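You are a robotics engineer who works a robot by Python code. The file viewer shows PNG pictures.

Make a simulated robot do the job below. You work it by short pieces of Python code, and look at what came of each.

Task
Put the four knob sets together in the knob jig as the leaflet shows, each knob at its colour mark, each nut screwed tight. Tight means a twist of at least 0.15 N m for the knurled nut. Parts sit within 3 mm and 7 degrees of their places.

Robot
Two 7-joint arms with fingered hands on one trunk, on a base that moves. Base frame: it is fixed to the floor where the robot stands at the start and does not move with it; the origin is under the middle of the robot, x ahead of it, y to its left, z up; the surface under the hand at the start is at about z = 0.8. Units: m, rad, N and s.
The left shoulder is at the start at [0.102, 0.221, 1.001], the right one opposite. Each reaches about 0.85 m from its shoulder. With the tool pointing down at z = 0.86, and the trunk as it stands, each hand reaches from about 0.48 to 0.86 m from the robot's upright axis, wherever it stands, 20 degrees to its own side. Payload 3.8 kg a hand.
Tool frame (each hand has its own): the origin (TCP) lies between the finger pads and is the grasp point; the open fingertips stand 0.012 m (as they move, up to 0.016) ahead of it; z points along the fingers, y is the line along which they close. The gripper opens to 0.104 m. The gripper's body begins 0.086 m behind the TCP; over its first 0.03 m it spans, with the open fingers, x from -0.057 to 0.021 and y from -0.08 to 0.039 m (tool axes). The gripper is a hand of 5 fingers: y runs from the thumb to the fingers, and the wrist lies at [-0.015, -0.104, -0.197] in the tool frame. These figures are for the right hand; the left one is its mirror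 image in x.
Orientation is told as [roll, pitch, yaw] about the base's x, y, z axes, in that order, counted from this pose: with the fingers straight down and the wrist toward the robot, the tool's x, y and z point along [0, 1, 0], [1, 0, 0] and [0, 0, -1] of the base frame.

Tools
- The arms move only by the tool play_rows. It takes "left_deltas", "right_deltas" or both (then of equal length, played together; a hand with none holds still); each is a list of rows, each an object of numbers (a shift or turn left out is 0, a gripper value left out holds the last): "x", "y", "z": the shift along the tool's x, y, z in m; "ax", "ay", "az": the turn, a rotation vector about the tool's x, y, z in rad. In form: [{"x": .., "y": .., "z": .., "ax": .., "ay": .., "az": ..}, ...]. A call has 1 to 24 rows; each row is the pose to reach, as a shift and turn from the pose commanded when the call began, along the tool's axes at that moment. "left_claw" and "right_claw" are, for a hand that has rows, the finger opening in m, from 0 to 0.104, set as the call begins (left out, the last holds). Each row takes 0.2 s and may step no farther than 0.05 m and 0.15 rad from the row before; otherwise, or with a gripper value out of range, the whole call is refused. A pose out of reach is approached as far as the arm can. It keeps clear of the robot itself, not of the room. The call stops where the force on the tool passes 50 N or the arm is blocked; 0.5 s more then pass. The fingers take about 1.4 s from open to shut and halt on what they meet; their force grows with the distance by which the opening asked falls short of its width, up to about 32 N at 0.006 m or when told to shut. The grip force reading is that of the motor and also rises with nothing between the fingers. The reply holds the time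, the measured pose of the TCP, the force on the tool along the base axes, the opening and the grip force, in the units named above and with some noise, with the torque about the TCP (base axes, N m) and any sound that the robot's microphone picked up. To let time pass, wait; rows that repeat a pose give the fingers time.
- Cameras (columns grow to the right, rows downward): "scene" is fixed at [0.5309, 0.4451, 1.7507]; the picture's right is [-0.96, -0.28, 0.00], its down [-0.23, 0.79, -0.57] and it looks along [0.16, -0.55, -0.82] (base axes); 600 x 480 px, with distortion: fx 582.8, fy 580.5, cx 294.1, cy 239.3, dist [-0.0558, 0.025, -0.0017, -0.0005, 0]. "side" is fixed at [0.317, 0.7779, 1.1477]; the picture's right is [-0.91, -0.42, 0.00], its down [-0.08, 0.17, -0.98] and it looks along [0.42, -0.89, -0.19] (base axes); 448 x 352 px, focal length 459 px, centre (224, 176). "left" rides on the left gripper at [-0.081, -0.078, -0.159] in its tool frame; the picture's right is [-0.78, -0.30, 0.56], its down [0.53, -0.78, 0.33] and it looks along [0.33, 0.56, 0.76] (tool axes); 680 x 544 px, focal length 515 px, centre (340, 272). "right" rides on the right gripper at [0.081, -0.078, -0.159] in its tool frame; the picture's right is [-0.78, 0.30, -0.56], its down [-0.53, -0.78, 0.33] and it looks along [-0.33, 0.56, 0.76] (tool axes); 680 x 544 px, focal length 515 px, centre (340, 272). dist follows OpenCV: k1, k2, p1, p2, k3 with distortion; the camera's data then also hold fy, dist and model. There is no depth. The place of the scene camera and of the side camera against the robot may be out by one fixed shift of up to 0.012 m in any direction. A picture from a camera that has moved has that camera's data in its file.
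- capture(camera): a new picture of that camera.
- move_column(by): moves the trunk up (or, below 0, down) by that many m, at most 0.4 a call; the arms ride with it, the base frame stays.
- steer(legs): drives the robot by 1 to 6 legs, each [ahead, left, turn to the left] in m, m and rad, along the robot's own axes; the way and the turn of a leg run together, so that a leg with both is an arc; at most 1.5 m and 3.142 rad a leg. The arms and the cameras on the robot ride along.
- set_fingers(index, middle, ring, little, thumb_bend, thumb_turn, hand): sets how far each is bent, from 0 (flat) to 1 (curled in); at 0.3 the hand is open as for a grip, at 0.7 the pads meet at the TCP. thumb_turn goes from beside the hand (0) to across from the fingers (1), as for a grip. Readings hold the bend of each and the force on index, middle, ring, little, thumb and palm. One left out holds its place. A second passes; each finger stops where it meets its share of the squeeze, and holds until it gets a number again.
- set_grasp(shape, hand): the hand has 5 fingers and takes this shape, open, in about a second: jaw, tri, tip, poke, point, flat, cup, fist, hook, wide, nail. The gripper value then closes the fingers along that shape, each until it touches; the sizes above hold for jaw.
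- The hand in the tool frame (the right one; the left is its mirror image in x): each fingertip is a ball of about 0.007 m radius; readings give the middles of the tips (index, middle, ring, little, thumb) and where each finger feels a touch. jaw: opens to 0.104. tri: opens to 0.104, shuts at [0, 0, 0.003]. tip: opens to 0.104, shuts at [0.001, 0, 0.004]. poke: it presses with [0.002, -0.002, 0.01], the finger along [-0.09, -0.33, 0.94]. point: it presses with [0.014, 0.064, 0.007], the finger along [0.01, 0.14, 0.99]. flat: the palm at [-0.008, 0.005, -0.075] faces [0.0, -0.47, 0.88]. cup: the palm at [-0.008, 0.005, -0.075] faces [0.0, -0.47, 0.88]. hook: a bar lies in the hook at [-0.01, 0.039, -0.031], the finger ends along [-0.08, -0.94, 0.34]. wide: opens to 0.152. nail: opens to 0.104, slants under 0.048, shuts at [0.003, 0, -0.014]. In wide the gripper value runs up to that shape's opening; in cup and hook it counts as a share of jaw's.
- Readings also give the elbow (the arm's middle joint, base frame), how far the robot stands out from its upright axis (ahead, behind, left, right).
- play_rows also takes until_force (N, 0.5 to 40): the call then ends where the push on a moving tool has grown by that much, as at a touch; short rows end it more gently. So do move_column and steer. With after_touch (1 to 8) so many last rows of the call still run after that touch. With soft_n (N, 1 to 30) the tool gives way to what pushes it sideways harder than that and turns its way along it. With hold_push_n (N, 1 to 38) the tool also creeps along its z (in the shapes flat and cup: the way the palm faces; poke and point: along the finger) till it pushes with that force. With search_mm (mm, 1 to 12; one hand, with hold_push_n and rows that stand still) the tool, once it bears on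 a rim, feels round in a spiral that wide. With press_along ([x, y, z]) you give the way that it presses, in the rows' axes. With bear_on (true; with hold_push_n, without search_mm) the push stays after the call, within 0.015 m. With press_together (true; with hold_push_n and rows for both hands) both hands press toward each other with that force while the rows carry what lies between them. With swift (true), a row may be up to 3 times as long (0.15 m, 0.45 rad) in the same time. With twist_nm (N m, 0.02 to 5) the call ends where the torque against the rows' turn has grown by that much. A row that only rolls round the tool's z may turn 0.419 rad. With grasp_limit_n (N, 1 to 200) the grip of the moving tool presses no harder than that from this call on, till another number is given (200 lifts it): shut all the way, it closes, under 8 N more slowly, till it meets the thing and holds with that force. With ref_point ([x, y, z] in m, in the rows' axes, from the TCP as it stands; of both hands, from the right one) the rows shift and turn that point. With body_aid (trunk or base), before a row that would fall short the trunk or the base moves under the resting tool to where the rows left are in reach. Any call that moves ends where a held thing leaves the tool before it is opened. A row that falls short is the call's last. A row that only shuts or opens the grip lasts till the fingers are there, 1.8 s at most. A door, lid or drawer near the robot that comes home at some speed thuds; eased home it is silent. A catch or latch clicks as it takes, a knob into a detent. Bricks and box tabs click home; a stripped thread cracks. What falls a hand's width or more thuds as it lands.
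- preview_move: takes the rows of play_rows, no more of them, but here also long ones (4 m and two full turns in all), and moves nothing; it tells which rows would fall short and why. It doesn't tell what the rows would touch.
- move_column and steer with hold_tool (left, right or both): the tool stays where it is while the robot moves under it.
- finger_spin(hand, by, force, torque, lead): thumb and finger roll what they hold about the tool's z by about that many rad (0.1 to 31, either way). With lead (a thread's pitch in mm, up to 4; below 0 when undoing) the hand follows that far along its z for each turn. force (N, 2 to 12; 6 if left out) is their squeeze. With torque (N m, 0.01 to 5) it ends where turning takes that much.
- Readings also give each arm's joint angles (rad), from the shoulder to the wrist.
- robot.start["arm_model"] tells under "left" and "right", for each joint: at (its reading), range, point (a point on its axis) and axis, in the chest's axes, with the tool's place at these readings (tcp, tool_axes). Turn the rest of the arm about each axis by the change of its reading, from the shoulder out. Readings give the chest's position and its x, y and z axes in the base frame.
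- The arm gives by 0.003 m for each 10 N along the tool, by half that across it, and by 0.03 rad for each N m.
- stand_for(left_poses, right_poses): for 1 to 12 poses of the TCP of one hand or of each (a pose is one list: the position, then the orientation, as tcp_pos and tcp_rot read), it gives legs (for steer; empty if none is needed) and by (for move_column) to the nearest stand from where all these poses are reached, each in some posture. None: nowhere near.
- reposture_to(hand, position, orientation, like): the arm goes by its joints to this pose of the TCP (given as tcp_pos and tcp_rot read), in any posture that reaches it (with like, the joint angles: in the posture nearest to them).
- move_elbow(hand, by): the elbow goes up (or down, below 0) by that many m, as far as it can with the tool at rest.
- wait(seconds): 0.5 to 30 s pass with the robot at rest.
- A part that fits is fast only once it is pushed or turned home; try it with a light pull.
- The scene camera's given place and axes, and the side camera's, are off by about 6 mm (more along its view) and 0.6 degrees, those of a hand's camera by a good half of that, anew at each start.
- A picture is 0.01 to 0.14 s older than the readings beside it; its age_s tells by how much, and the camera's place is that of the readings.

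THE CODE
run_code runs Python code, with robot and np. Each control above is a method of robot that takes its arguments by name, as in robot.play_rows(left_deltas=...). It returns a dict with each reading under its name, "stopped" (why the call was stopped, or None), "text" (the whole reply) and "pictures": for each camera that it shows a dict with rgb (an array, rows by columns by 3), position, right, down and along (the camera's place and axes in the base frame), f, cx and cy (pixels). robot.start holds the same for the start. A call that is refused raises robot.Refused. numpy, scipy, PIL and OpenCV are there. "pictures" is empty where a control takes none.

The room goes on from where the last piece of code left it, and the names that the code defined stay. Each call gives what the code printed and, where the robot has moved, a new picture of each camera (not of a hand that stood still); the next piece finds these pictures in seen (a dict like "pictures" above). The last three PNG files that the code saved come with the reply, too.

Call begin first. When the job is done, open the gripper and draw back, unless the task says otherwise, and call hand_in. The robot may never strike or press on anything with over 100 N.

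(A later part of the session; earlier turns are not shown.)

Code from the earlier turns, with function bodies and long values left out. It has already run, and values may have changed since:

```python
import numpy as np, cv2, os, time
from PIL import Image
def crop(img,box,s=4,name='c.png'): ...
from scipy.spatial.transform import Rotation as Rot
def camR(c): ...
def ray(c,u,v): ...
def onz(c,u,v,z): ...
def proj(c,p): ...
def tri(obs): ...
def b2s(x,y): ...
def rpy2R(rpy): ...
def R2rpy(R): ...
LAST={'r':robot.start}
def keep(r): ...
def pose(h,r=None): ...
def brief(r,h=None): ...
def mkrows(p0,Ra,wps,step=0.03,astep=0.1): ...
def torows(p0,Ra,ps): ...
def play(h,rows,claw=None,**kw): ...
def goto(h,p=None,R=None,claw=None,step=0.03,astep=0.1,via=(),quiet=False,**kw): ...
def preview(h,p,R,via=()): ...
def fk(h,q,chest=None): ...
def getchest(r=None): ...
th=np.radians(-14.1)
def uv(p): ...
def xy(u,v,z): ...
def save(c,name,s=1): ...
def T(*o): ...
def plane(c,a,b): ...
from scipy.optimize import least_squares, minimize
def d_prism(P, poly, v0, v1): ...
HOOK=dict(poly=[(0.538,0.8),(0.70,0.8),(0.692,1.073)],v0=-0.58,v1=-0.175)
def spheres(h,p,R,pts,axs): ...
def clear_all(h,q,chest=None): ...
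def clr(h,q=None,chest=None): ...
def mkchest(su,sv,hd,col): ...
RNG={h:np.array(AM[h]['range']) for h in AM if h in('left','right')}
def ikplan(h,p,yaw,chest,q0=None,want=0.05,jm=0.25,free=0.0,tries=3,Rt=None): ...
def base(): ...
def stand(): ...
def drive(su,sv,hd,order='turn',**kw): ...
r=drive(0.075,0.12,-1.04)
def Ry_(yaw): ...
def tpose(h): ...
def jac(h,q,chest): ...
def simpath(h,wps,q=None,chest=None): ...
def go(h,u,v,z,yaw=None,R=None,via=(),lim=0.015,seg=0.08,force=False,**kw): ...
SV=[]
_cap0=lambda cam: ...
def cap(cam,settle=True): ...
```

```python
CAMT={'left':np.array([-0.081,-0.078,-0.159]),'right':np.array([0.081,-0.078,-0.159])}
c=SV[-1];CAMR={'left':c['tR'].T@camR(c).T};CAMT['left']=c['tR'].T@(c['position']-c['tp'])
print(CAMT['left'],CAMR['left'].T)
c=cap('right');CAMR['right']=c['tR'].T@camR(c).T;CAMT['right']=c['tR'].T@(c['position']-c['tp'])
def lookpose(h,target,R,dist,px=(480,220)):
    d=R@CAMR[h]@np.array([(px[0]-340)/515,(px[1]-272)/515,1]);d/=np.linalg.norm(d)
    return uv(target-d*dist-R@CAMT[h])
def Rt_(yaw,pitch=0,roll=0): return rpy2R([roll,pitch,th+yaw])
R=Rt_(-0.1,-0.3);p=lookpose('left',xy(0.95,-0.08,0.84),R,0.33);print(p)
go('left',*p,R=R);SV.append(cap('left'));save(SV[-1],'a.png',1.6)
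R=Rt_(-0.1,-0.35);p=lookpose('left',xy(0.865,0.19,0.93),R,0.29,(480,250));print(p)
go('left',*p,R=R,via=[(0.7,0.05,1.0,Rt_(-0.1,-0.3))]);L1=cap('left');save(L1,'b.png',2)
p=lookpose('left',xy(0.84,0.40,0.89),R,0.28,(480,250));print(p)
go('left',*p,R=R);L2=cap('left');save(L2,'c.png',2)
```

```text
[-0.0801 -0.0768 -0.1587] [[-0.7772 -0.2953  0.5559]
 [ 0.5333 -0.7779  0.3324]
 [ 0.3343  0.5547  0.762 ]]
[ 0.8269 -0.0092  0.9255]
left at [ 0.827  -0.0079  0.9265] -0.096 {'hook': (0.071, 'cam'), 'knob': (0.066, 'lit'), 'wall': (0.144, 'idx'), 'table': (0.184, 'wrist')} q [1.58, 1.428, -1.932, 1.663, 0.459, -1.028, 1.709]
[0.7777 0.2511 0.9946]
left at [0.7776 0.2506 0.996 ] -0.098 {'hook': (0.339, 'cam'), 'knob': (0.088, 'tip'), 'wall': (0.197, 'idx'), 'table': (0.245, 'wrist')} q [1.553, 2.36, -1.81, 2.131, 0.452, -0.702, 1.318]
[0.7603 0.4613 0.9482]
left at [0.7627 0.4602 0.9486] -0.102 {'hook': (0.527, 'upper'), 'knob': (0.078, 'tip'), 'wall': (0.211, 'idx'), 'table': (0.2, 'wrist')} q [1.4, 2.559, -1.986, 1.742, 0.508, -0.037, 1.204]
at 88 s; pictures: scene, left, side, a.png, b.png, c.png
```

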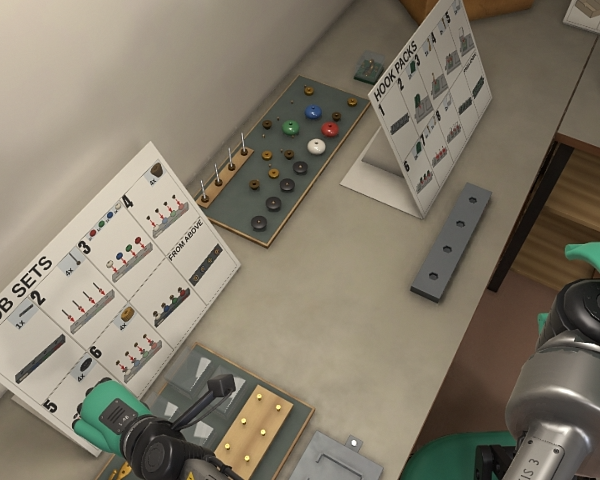

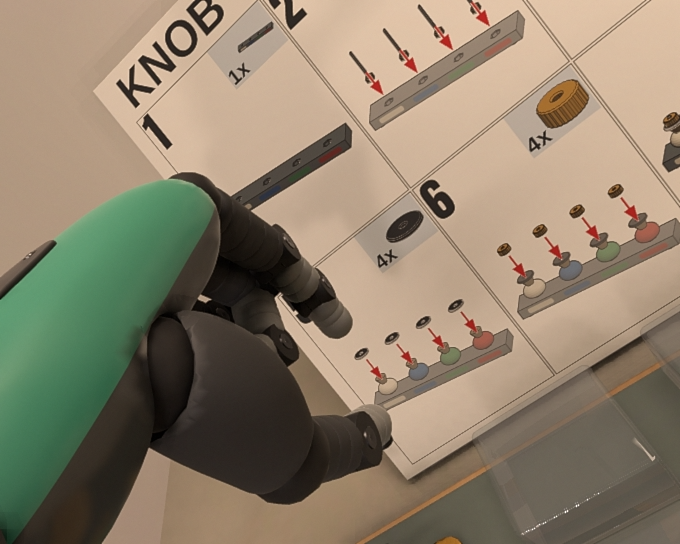

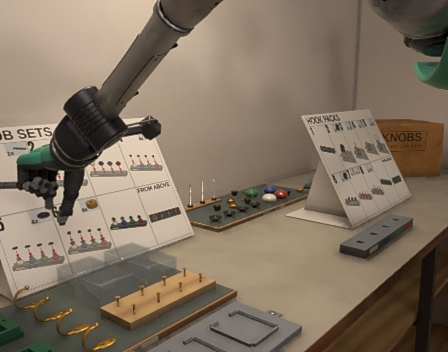

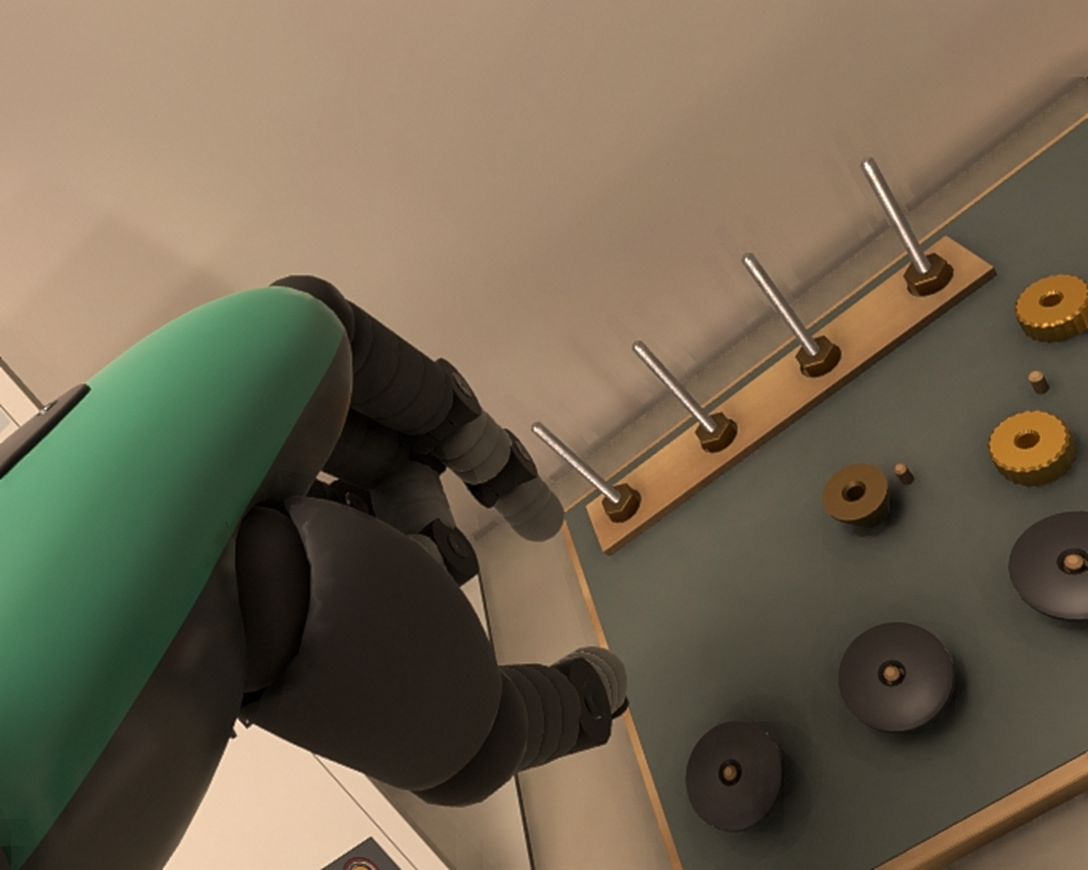

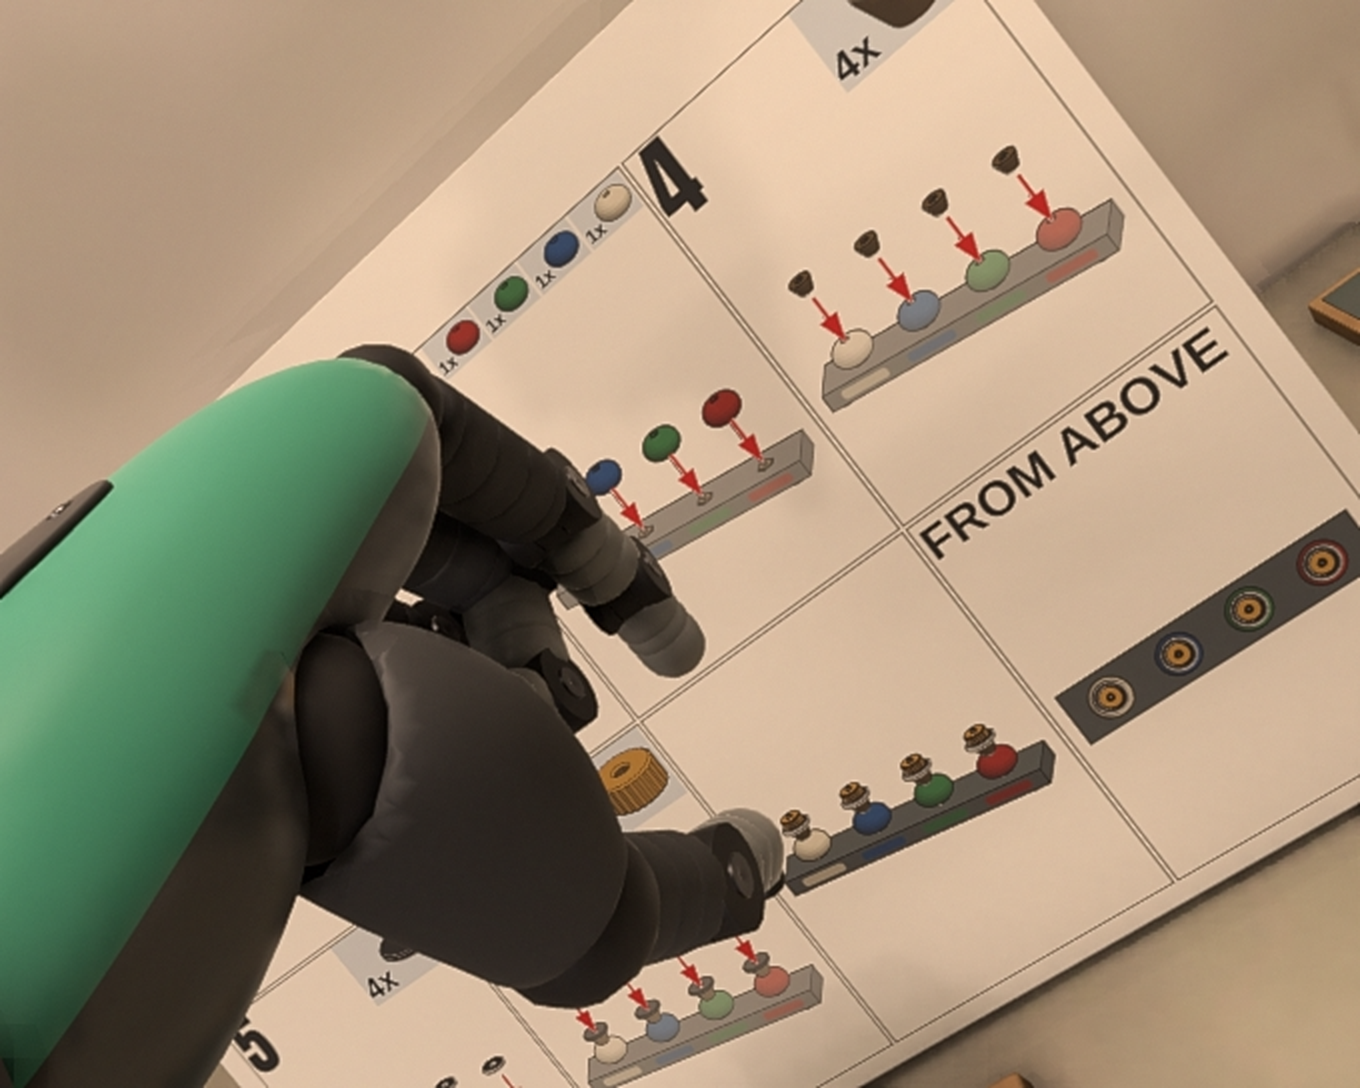

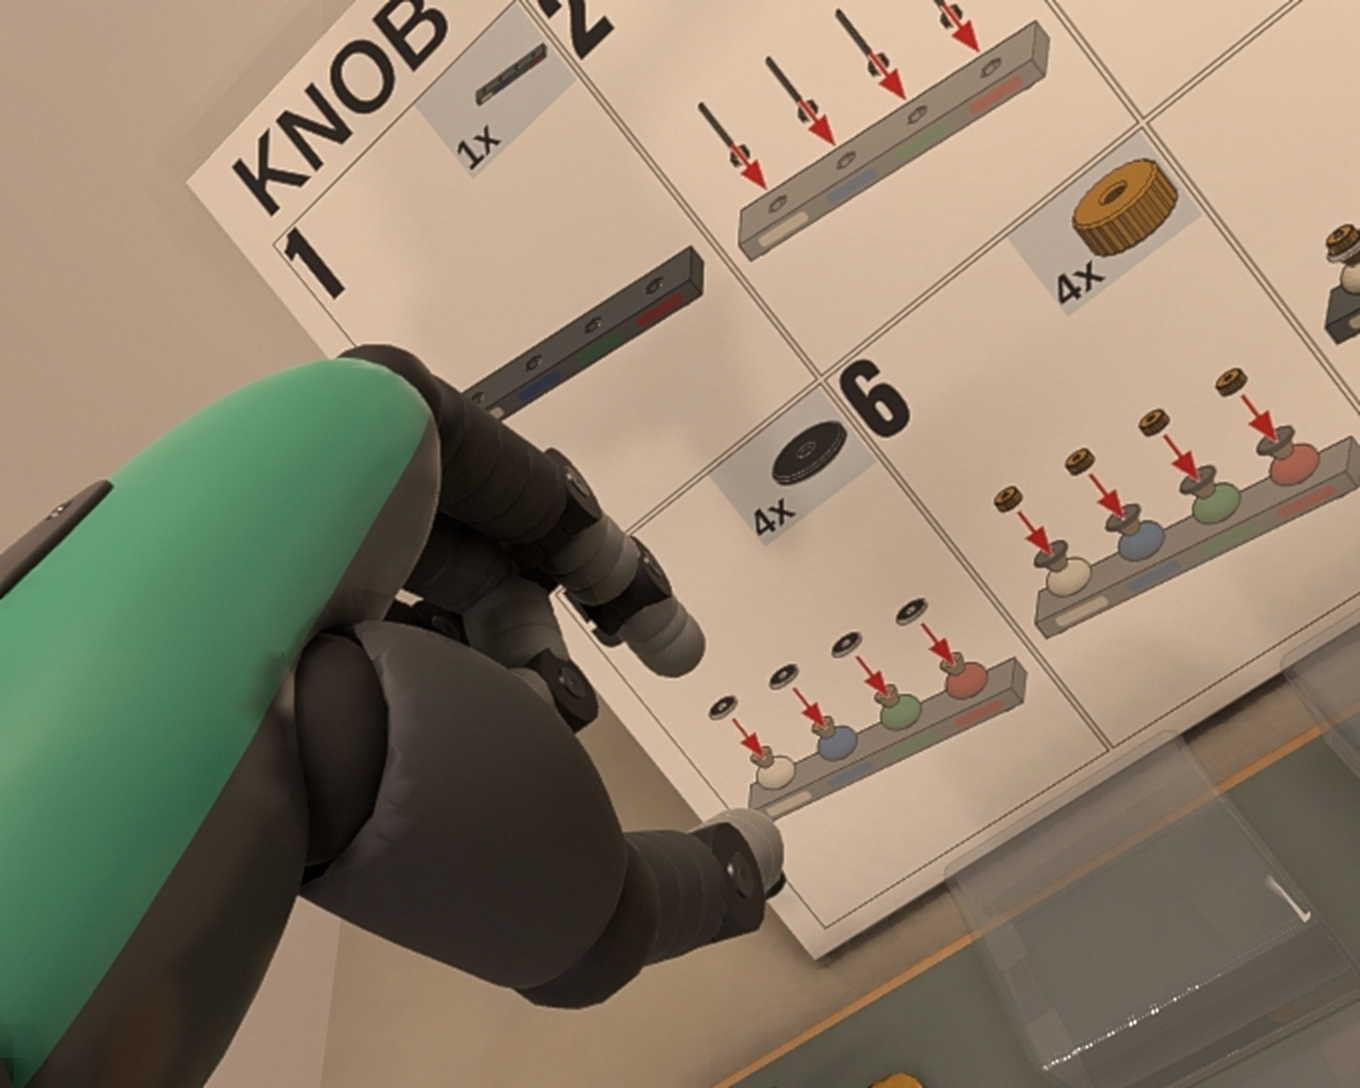

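```python
crop(L2['rgb'],(370,190,440,260),9,'d.png')
JV=[]
go('left',0.55,0.0,0.98,-1.4,via=[(0.68,0.3,1.03,-0.5)]);JV.append(cap('left'));save(JV[-1],'a.png',1.6)
go('left',0.47,-0.13,0.93,-1.5);JV.append(cap('left'));save(JV[-1],'b.png',1.6)
```

```text
Traceback (most recent call last):
  File "code17", line 4, in <module>
    go('left',0.55,0.0,0.98,-1.4,via=[(0.68,0.3,1.03,-0.5)]);JV.append(cap('left'));save(JV[-1],'a.png',1.6)
    ~~^^^^^^^^^^^^^^^^^^^^^^^^^^^^^^^^^^^^^^^^^^^^^^^^^^^^^^
  File "code14", line 31, in go
    raise RuntimeError(pv)
RuntimeError: left hand would fall short: row 1, 2 (row 1: joint 2 at its end (1 is at the shoulder); short by 0.066 m and 0.192 rad; another posture of the arm reaches the last pose; with body_aid the robot looks for a place from which the rows are in reach)
left fingertips at the last pose, as now bent (base frame): [[0.532, -0.157, 0.977], [0.544, -0.132, 1.028], [0.56, -0.13, 1.036], [0.571, -0.13, 1.043], [0.536, -0.112, 0.978]]
at 88 s; pictures: scene, side, d.png
```

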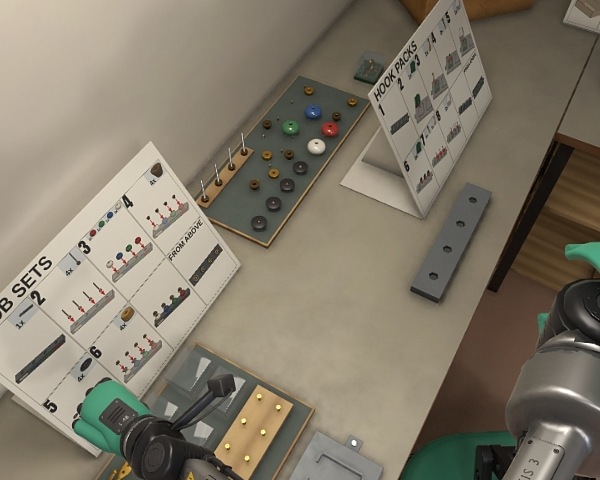

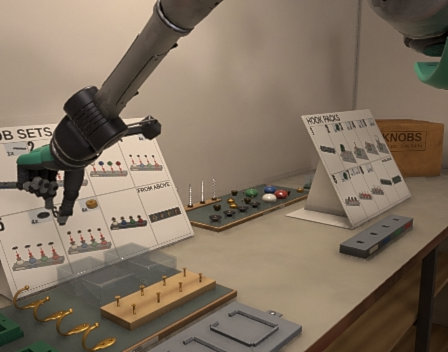

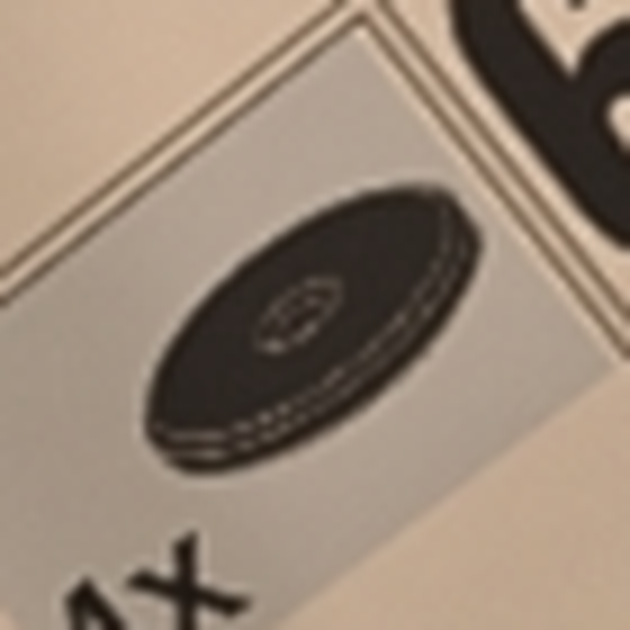

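```python
go('left',0.72,0.05,1.02,-0.5,via=[(0.775,0.27,1.0,Rt_(-0.1,-0.35))])
go('left',0.55,-0.04,0.98,-1.4);JV.append(cap('left'));save(JV[-1],'a.png',1.6)
go('left',0.47,-0.13,0.93,-1.5);JV.append(cap('left'));save(JV[-1],'b.png',1.6)
```

```text
left at [0.7226 0.0511 1.0196] -0.506 {'hook': (0.202, 'idx'), 'knob': (0.146, 'lit'), 'wall': (0.222, 'lit'), 'table': (0.324, 'wrist')} q [1.168, 1.892, -1.243, 2.049, 1.145, -0.944, 0.904]
left at [ 0.5495 -0.0397  0.9815] -1.397 {'hook': (0.121, 'lit'), 'knob': (0.309, 'lit'), 'wall': (0.381, 'wrist'), 'table': (0.296, 'wrist')} q [1.108, 1.784, -1.271, 2.292, 1.358, -0.703, 0.248]
left at [ 0.468  -0.1325  0.9295] -1.5 {'hook': (0.101, 'lit'), 'knob': (0.332, 'upper'), 'wall': (0.383, 'upper'), 'table': (0.239, 'wrist')} q [1.129, 1.361, -1.375, 2.236, 0.956, -0.827, 0.579]
at 100 s; pictures: scene, left, side, a.png, b.png
```

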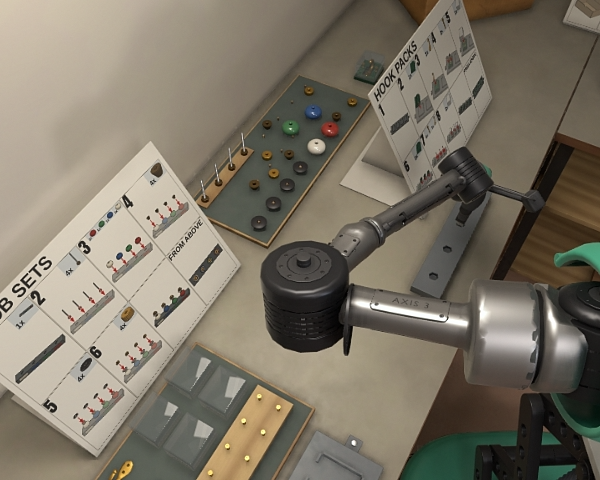

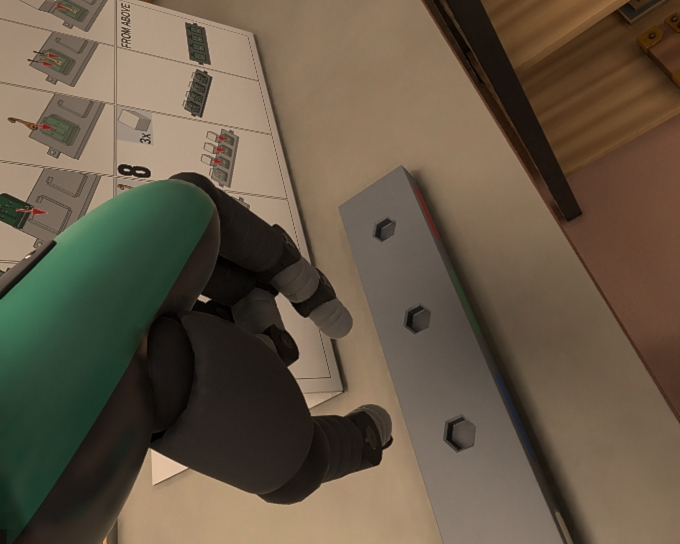

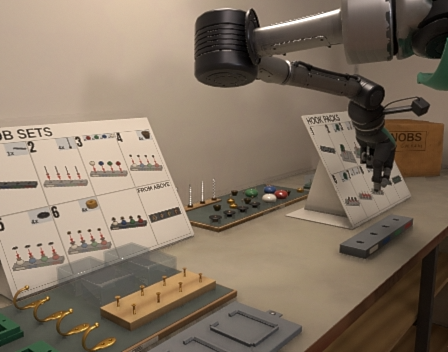

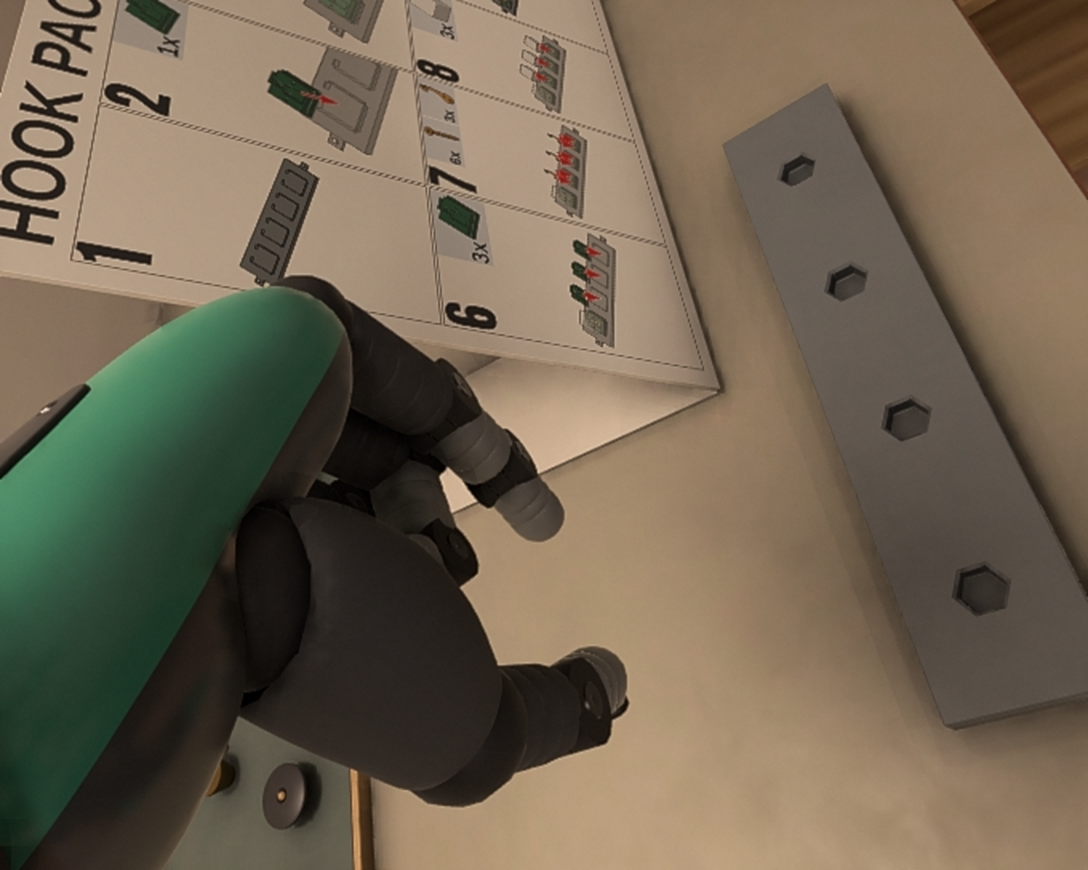

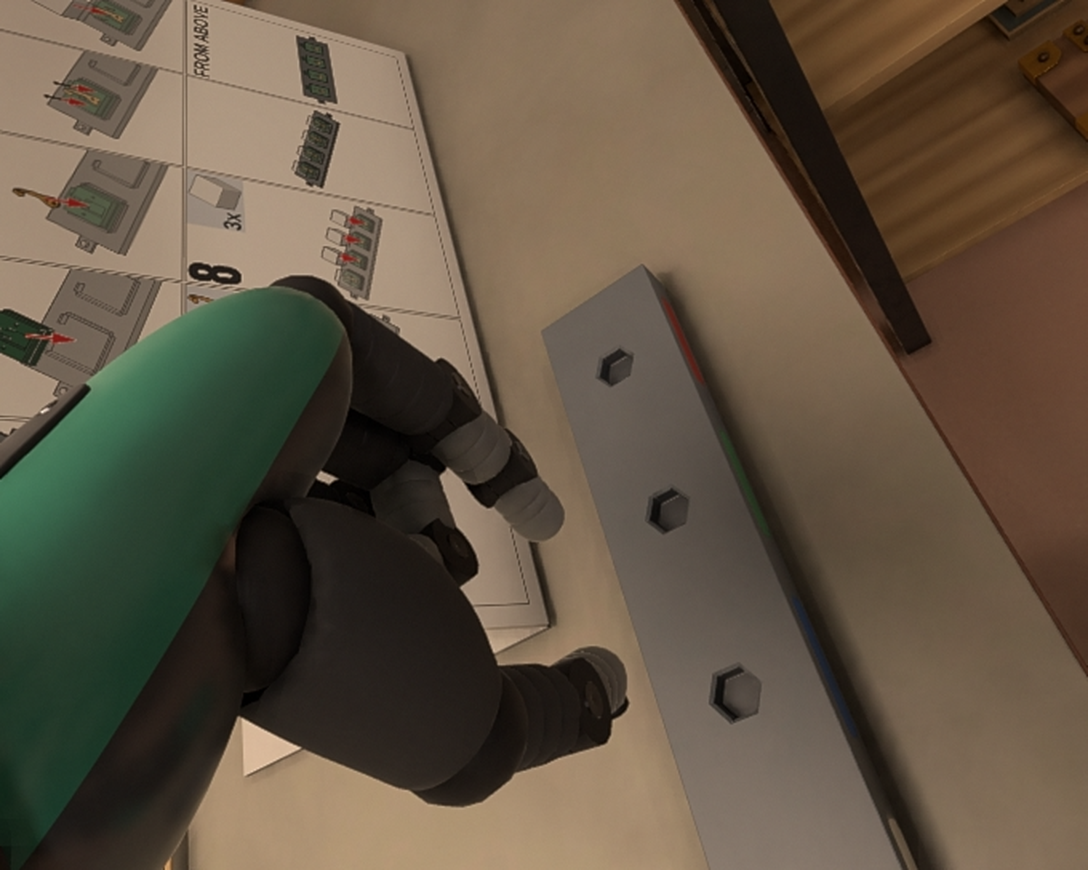

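```python
for c in SV[2:]+JV+[L1,L2]:
    print(c['tR'].T@(c['position']-c['tp']),Rot.from_matrix(CAMR['left'].T@c['tR'].T@camR(c).T).as_rotvec())
OBS=[dict(w4=(716,351),w3=(678,442),w2=(638,537),w1=(597,633),pA=(587,446),pB=(619,371),pC=(650,298),pE=(592,260),pF=(629,176),pG=(666,94),pH=(700,13)),
dict(w4=(708,456),w3=(729,566),w2=(754,692),w1=(783,837),pA=(623,634),pB=(611,538),pC=(599,452),pF=(504,360),pG=(498,279),pH=(492,205)),
dict(w4=(628,368),w3=(671,474),w2=(721,602),w1=(783,758),pA=(565,580),pC=(513,397),pG=(385,255),pH=(371,187)),
dict(w4=(911,322),w3=(869,479),w2=(823,649),w1=(774,833),pA=(692,497),pB=(731,375),pC=(767,259),pE=(657,217),pF=(699,94)),
dict(w4=(920,248),w3=(798,393),w2=(683,532),pA=(647,351),pB=(735,243),pC=(827,127),pE=(747,43)),
dict(w3=(1073,562),w2=(891,673),w1=(729,773),pA=(902,469),pB=(1036,376))]
HE={'left':np.zeros(6),'right':np.zeros(6)}
def fix(c,x=None):
    """camera with the calibrated mount"""
    if c.get('cam') not in HE or c.get('fixed'): return c
    x=HE[c['cam']] if x is None else x
    Rc=camR(c).T;d=dict(c);d['position']=np.array(c['position'])+Rc@x[:3]
    Rn=Rc@Rot.from_rotvec(x[3:6]).as_matrix();d['right'],d['down'],d['along']=Rn.T;d['fixed']=True
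    return d
names=sorted({k for o in OBS for k in o})
X0=np.array([tri([(c,o[n][0]/1.6,o[n][1]/1.6) for c,o in zip(SV,OBS) if n in o])[0] for n in names])
def res(x):
    out=[]
    for c,o in zip(SV,OBS):
        d=fix(c,x[:6])
        for n,p in o.items(): out+=list(proj(d,x[6:].reshape(-1,3)[names.index(n)])-np.array(p)/1.6)
    return np.r_[out,x[:3]/0.004*0.4,x[3:6]/0.007*0.4]
x0=np.r_[np.zeros(6),X0.ravel()];print('rms0',res(x0).std())
o=least_squares(res,x0,x_scale=0.001);print('rms',o.fun[:-6].std(),o.x[:6]);print(np.sqrt(np.diag(np.linalg.inv(o.jac.T@o.jac)))[:9]*0.4)
for n,p in zip(names,o.x[6:].reshape(-1,3)):print(n,uv(p))
print(np.round(o.fun[:-6].reshape(-1,2),1).T)
```

```text
[-0.0798 -0.0798 -0.1587] [ 0.003  -0.0003  0.0022]
[-0.0796 -0.0777 -0.1584] [0.0029 0.0003 0.0029]
[-0.0801 -0.0768 -0.1587] [ 0. -0.  0.]
[-0.081  -0.0772 -0.1582] [ 0.0033  0.0004 -0.0002]
[-0.08   -0.0781 -0.1587] [ 0.0024 -0.0009  0.0006]
[-0.08   -0.0792 -0.1593] [ 0.0007 -0.0034  0.0026]
[-0.0804 -0.0791 -0.1572] [0.0014 0.0007 0.0001]
[-0.0797 -0.0779 -0.1589] [-0.0018 -0.0009  0.0006]
rms0 1.1021918831834392
rms 0.3563219843134465 [-0.0019 -0.     -0.0014  0.0102  0.0025  0.008 ]
[0.0003 0.0004 0.0004 0.0007 0.0007 0.0013 0.0004 0.0003 0.0009]
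pA [ 0.8859 -0.0904  0.8213]
pB [ 0.8846 -0.1394  0.8226]
pC [ 0.8858 -0.1898  0.8207]
pE [ 0.9423 -0.2092  0.8216]
pF [ 0.9434 -0.2739  0.82  ]
pG [ 0.9435 -0.338   0.8193]
pH [ 0.943  -0.4011  0.8203]
w1 [0.8234 0.0045 0.8296]
w2 [ 0.8238 -0.0512  0.8284]
w3 [ 0.8237 -0.1069  0.8286]
w4 [ 0.8237 -0.1625  0.8284]
[[-0.1 -0.1  0.3  0.5 -0.5 -0.4  0.1 -0.5 -0.1 -0.2  0.3 -0.1  0.4  0.4  0.5  0.1  0.1  0.2  0.2  0.2  0.2  0.1 -0.4  0.   0.1  0.5 -0.1  0.  -0.5 -0.5 -0.6
  -0.6 -0.8 -0.  -0.2 -0.6  0.1 -0.1  0.4  0.5 -0.3 -0.  -0.1  0.2  0.3 -0.   0.3  0.6  0.1  0.1]
 [-0.   0.2 -0.2  0.3  0.1  0.5  0.3  0.3 -0.2 -0.1  0.1  0.5  0.  -0.1 -0.  -0.4 -0.3 -0.2  0.2 -0.1  0.1 -0.6 -0.4 -0.2 -0.5  0.2 -0.3  0.1 -0.1 -0.1  0.2
   0.4  1.   0.3 -0.  -0.1  0.3 -0.   0.3  0.3 -0.1 -0.5 -1.   0.3 -0.4 -0.1  0.  -0.9 -0.1  0.9]]
at 100 s; pictures: none, as the robot has not moved
```

```python
HE['left']=o.x[:6].copy()
def fromtcp(c):
    d=dict(c);d['position']=c['tp']+c['tR']@CAMT['left'];d['right'],d['down'],d['along']=(c['tR']@CAMR['left']).T;return d
for mode in ('cam','tcp'):
    cs=[(c if mode=='cam' else fromtcp(c)) for c in SV[2:]]
    def res2(x):
        out=[]
        for c,ob in zip(cs,OBS[2:]):
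            d=fix(c,x[:6])
            for n,p in ob.items(): out+=list(proj(d,x[6:].reshape(-1,3)[names.index(n)])-np.array(p)/1.6)
        return np.r_[out,x[:3]/0.004*0.4,x[3:6]/0.007*0.4,(x[6:]-X0.ravel())*1]
    o2=least_squares(res2,x0,x_scale=0.001);n=2*sum(len(ob) for ob in OBS[2:]);print(mode,o2.fun[:n].std(),o2.x[:6])
r=robot.capture(camera='left');print(r['text']);print(r.keys())
for i in range(3):
    c=cap('left');print(c['position'],c['right'],c['tp'],R2rpy(c['tR']))
```

```text
cam 0.2913102430474392 [-0.0006  0.0032 -0.0023  0.0221 -0.0009  0.0063]
tcp 0.41729438549103254 [ 0.0007  0.0036 -0.0048  0.0215 -0.0037 -0.0044]
taken
dict_keys(['stopped', 'text', 'taken', 'pictures'])
[ 0.3564 -0.1499  1.0886] [-0.7105  0.4235 -0.562 ] [ 0.4217 -0.2425  0.9298] [ 0.002 -0.004 -1.746]
[ 0.3565 -0.1499  1.0886] [-0.7104  0.4235 -0.562 ] [ 0.4217 -0.2425  0.9298] [ 0.002 -0.004 -1.746]
[ 0.3565 -0.1499  1.0886] [-0.7104  0.4235 -0.5621] [ 0.4217 -0.2425  0.9298] [ 0.002 -0.004 -1.746]
at 102 s; pictures: scene, side
```

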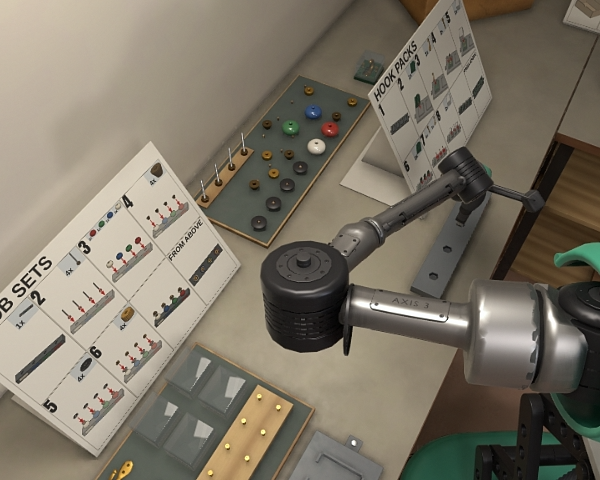

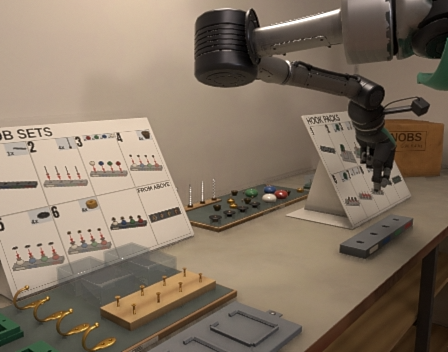

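```python
def zoom(c,p,half=30,s=6,marks=(),polys=(),gam=1.0):
    d=fix(c);q=proj(d,p) if len(p)==3 else np.array(p,float)
    x0=int(round(q[0]))-half;y0=int(round(q[1]))-half
    im=Image.fromarray(np.asarray(c['rgb']).astype(np.uint8)).crop((x0,y0,x0+2*half,y0+2*half)).resize((2*half*s,2*half*s),Image.BICUBIC)
    a=np.array(im)
    if gam!=1:a=(255*(a/255.)**gam).astype(np.uint8)
    for m in marks:
        w=proj(d,m) if len(m)==3 else np.array(m);w=((w-[x0,y0])*s-0.5).round().astype(int);cv2.drawMarker(a,tuple(map(int,w)),(0,255,255),cv2.MARKER_CROSS,9,1)
    for pl in polys:
        pl=np.asarray(pl);w=proj(d,pl) if pl.shape[1]==3 else pl
        for k in ((w-[x0,y0])*s-0.5).round().astype(int): cv2.circle(a,tuple(map(int,k)),1,(0,255,0),-1)
    cv2.putText(a,f'{x0},{y0} x{s}',(3,12),cv2.FONT_HERSHEY_SIMPLEX,0.4,(255,255,0),1)
    return a
def sheet(ims,cols,name):
    H=max(i.shape[0] for i in ims);W=max(i.shape[1] for i in ims);rows=(len(ims)+cols-1)//cols
    o=np.zeros((rows*H,cols*W,3),np.uint8)
    for k,i in enumerate(ims):o[k//cols*H:k//cols*H+i.shape[0],k%cols*W:k%cols*W+i.shape[1]]=i
    Image.fromarray(o).save(name)
sheet([zoom(SV[5],np.array(p)/1.6,22,8,gam=0.6) for p in [(620,502),(716,432),(817,356),(928,274)]]+[zoom(SV[3],np.array(p)/1.6,22,8,gam=0.6) for p in [(514,568),(554,455),(591,348)]]+[zoom(SV[5],np.array((875,175))/1.6,22,8)]+
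 [zoom(JV[0],np.array(p)/1.6,22,8,gam=0.7) for p in [(981,589),(906,418)]]+[zoom(JV[1],np.array(p)/1.6,22,8,gam=0.7) for p in [(735,692),(667,509)]],4,'a.png')
sheet([zoom(SV[3],np.array((968,145))/1.6,45,5),zoom(SV[2],np.array((591,257))/1.6,45,5),zoom(SV[5],np.array((856,495))/1.6,28,8,gam=0.7),zoom(SV[5],np.array((1031,447))/1.6,28,8),zoom(SV[5],np.array((897,677))/1.6,45,5,gam=0.6),zoom(SV[4],np.array((862,155))/1.6,28,8,gam=0.7)],3,'b.png')
```

```text
at 102 s; pictures: a.png, b.png
```

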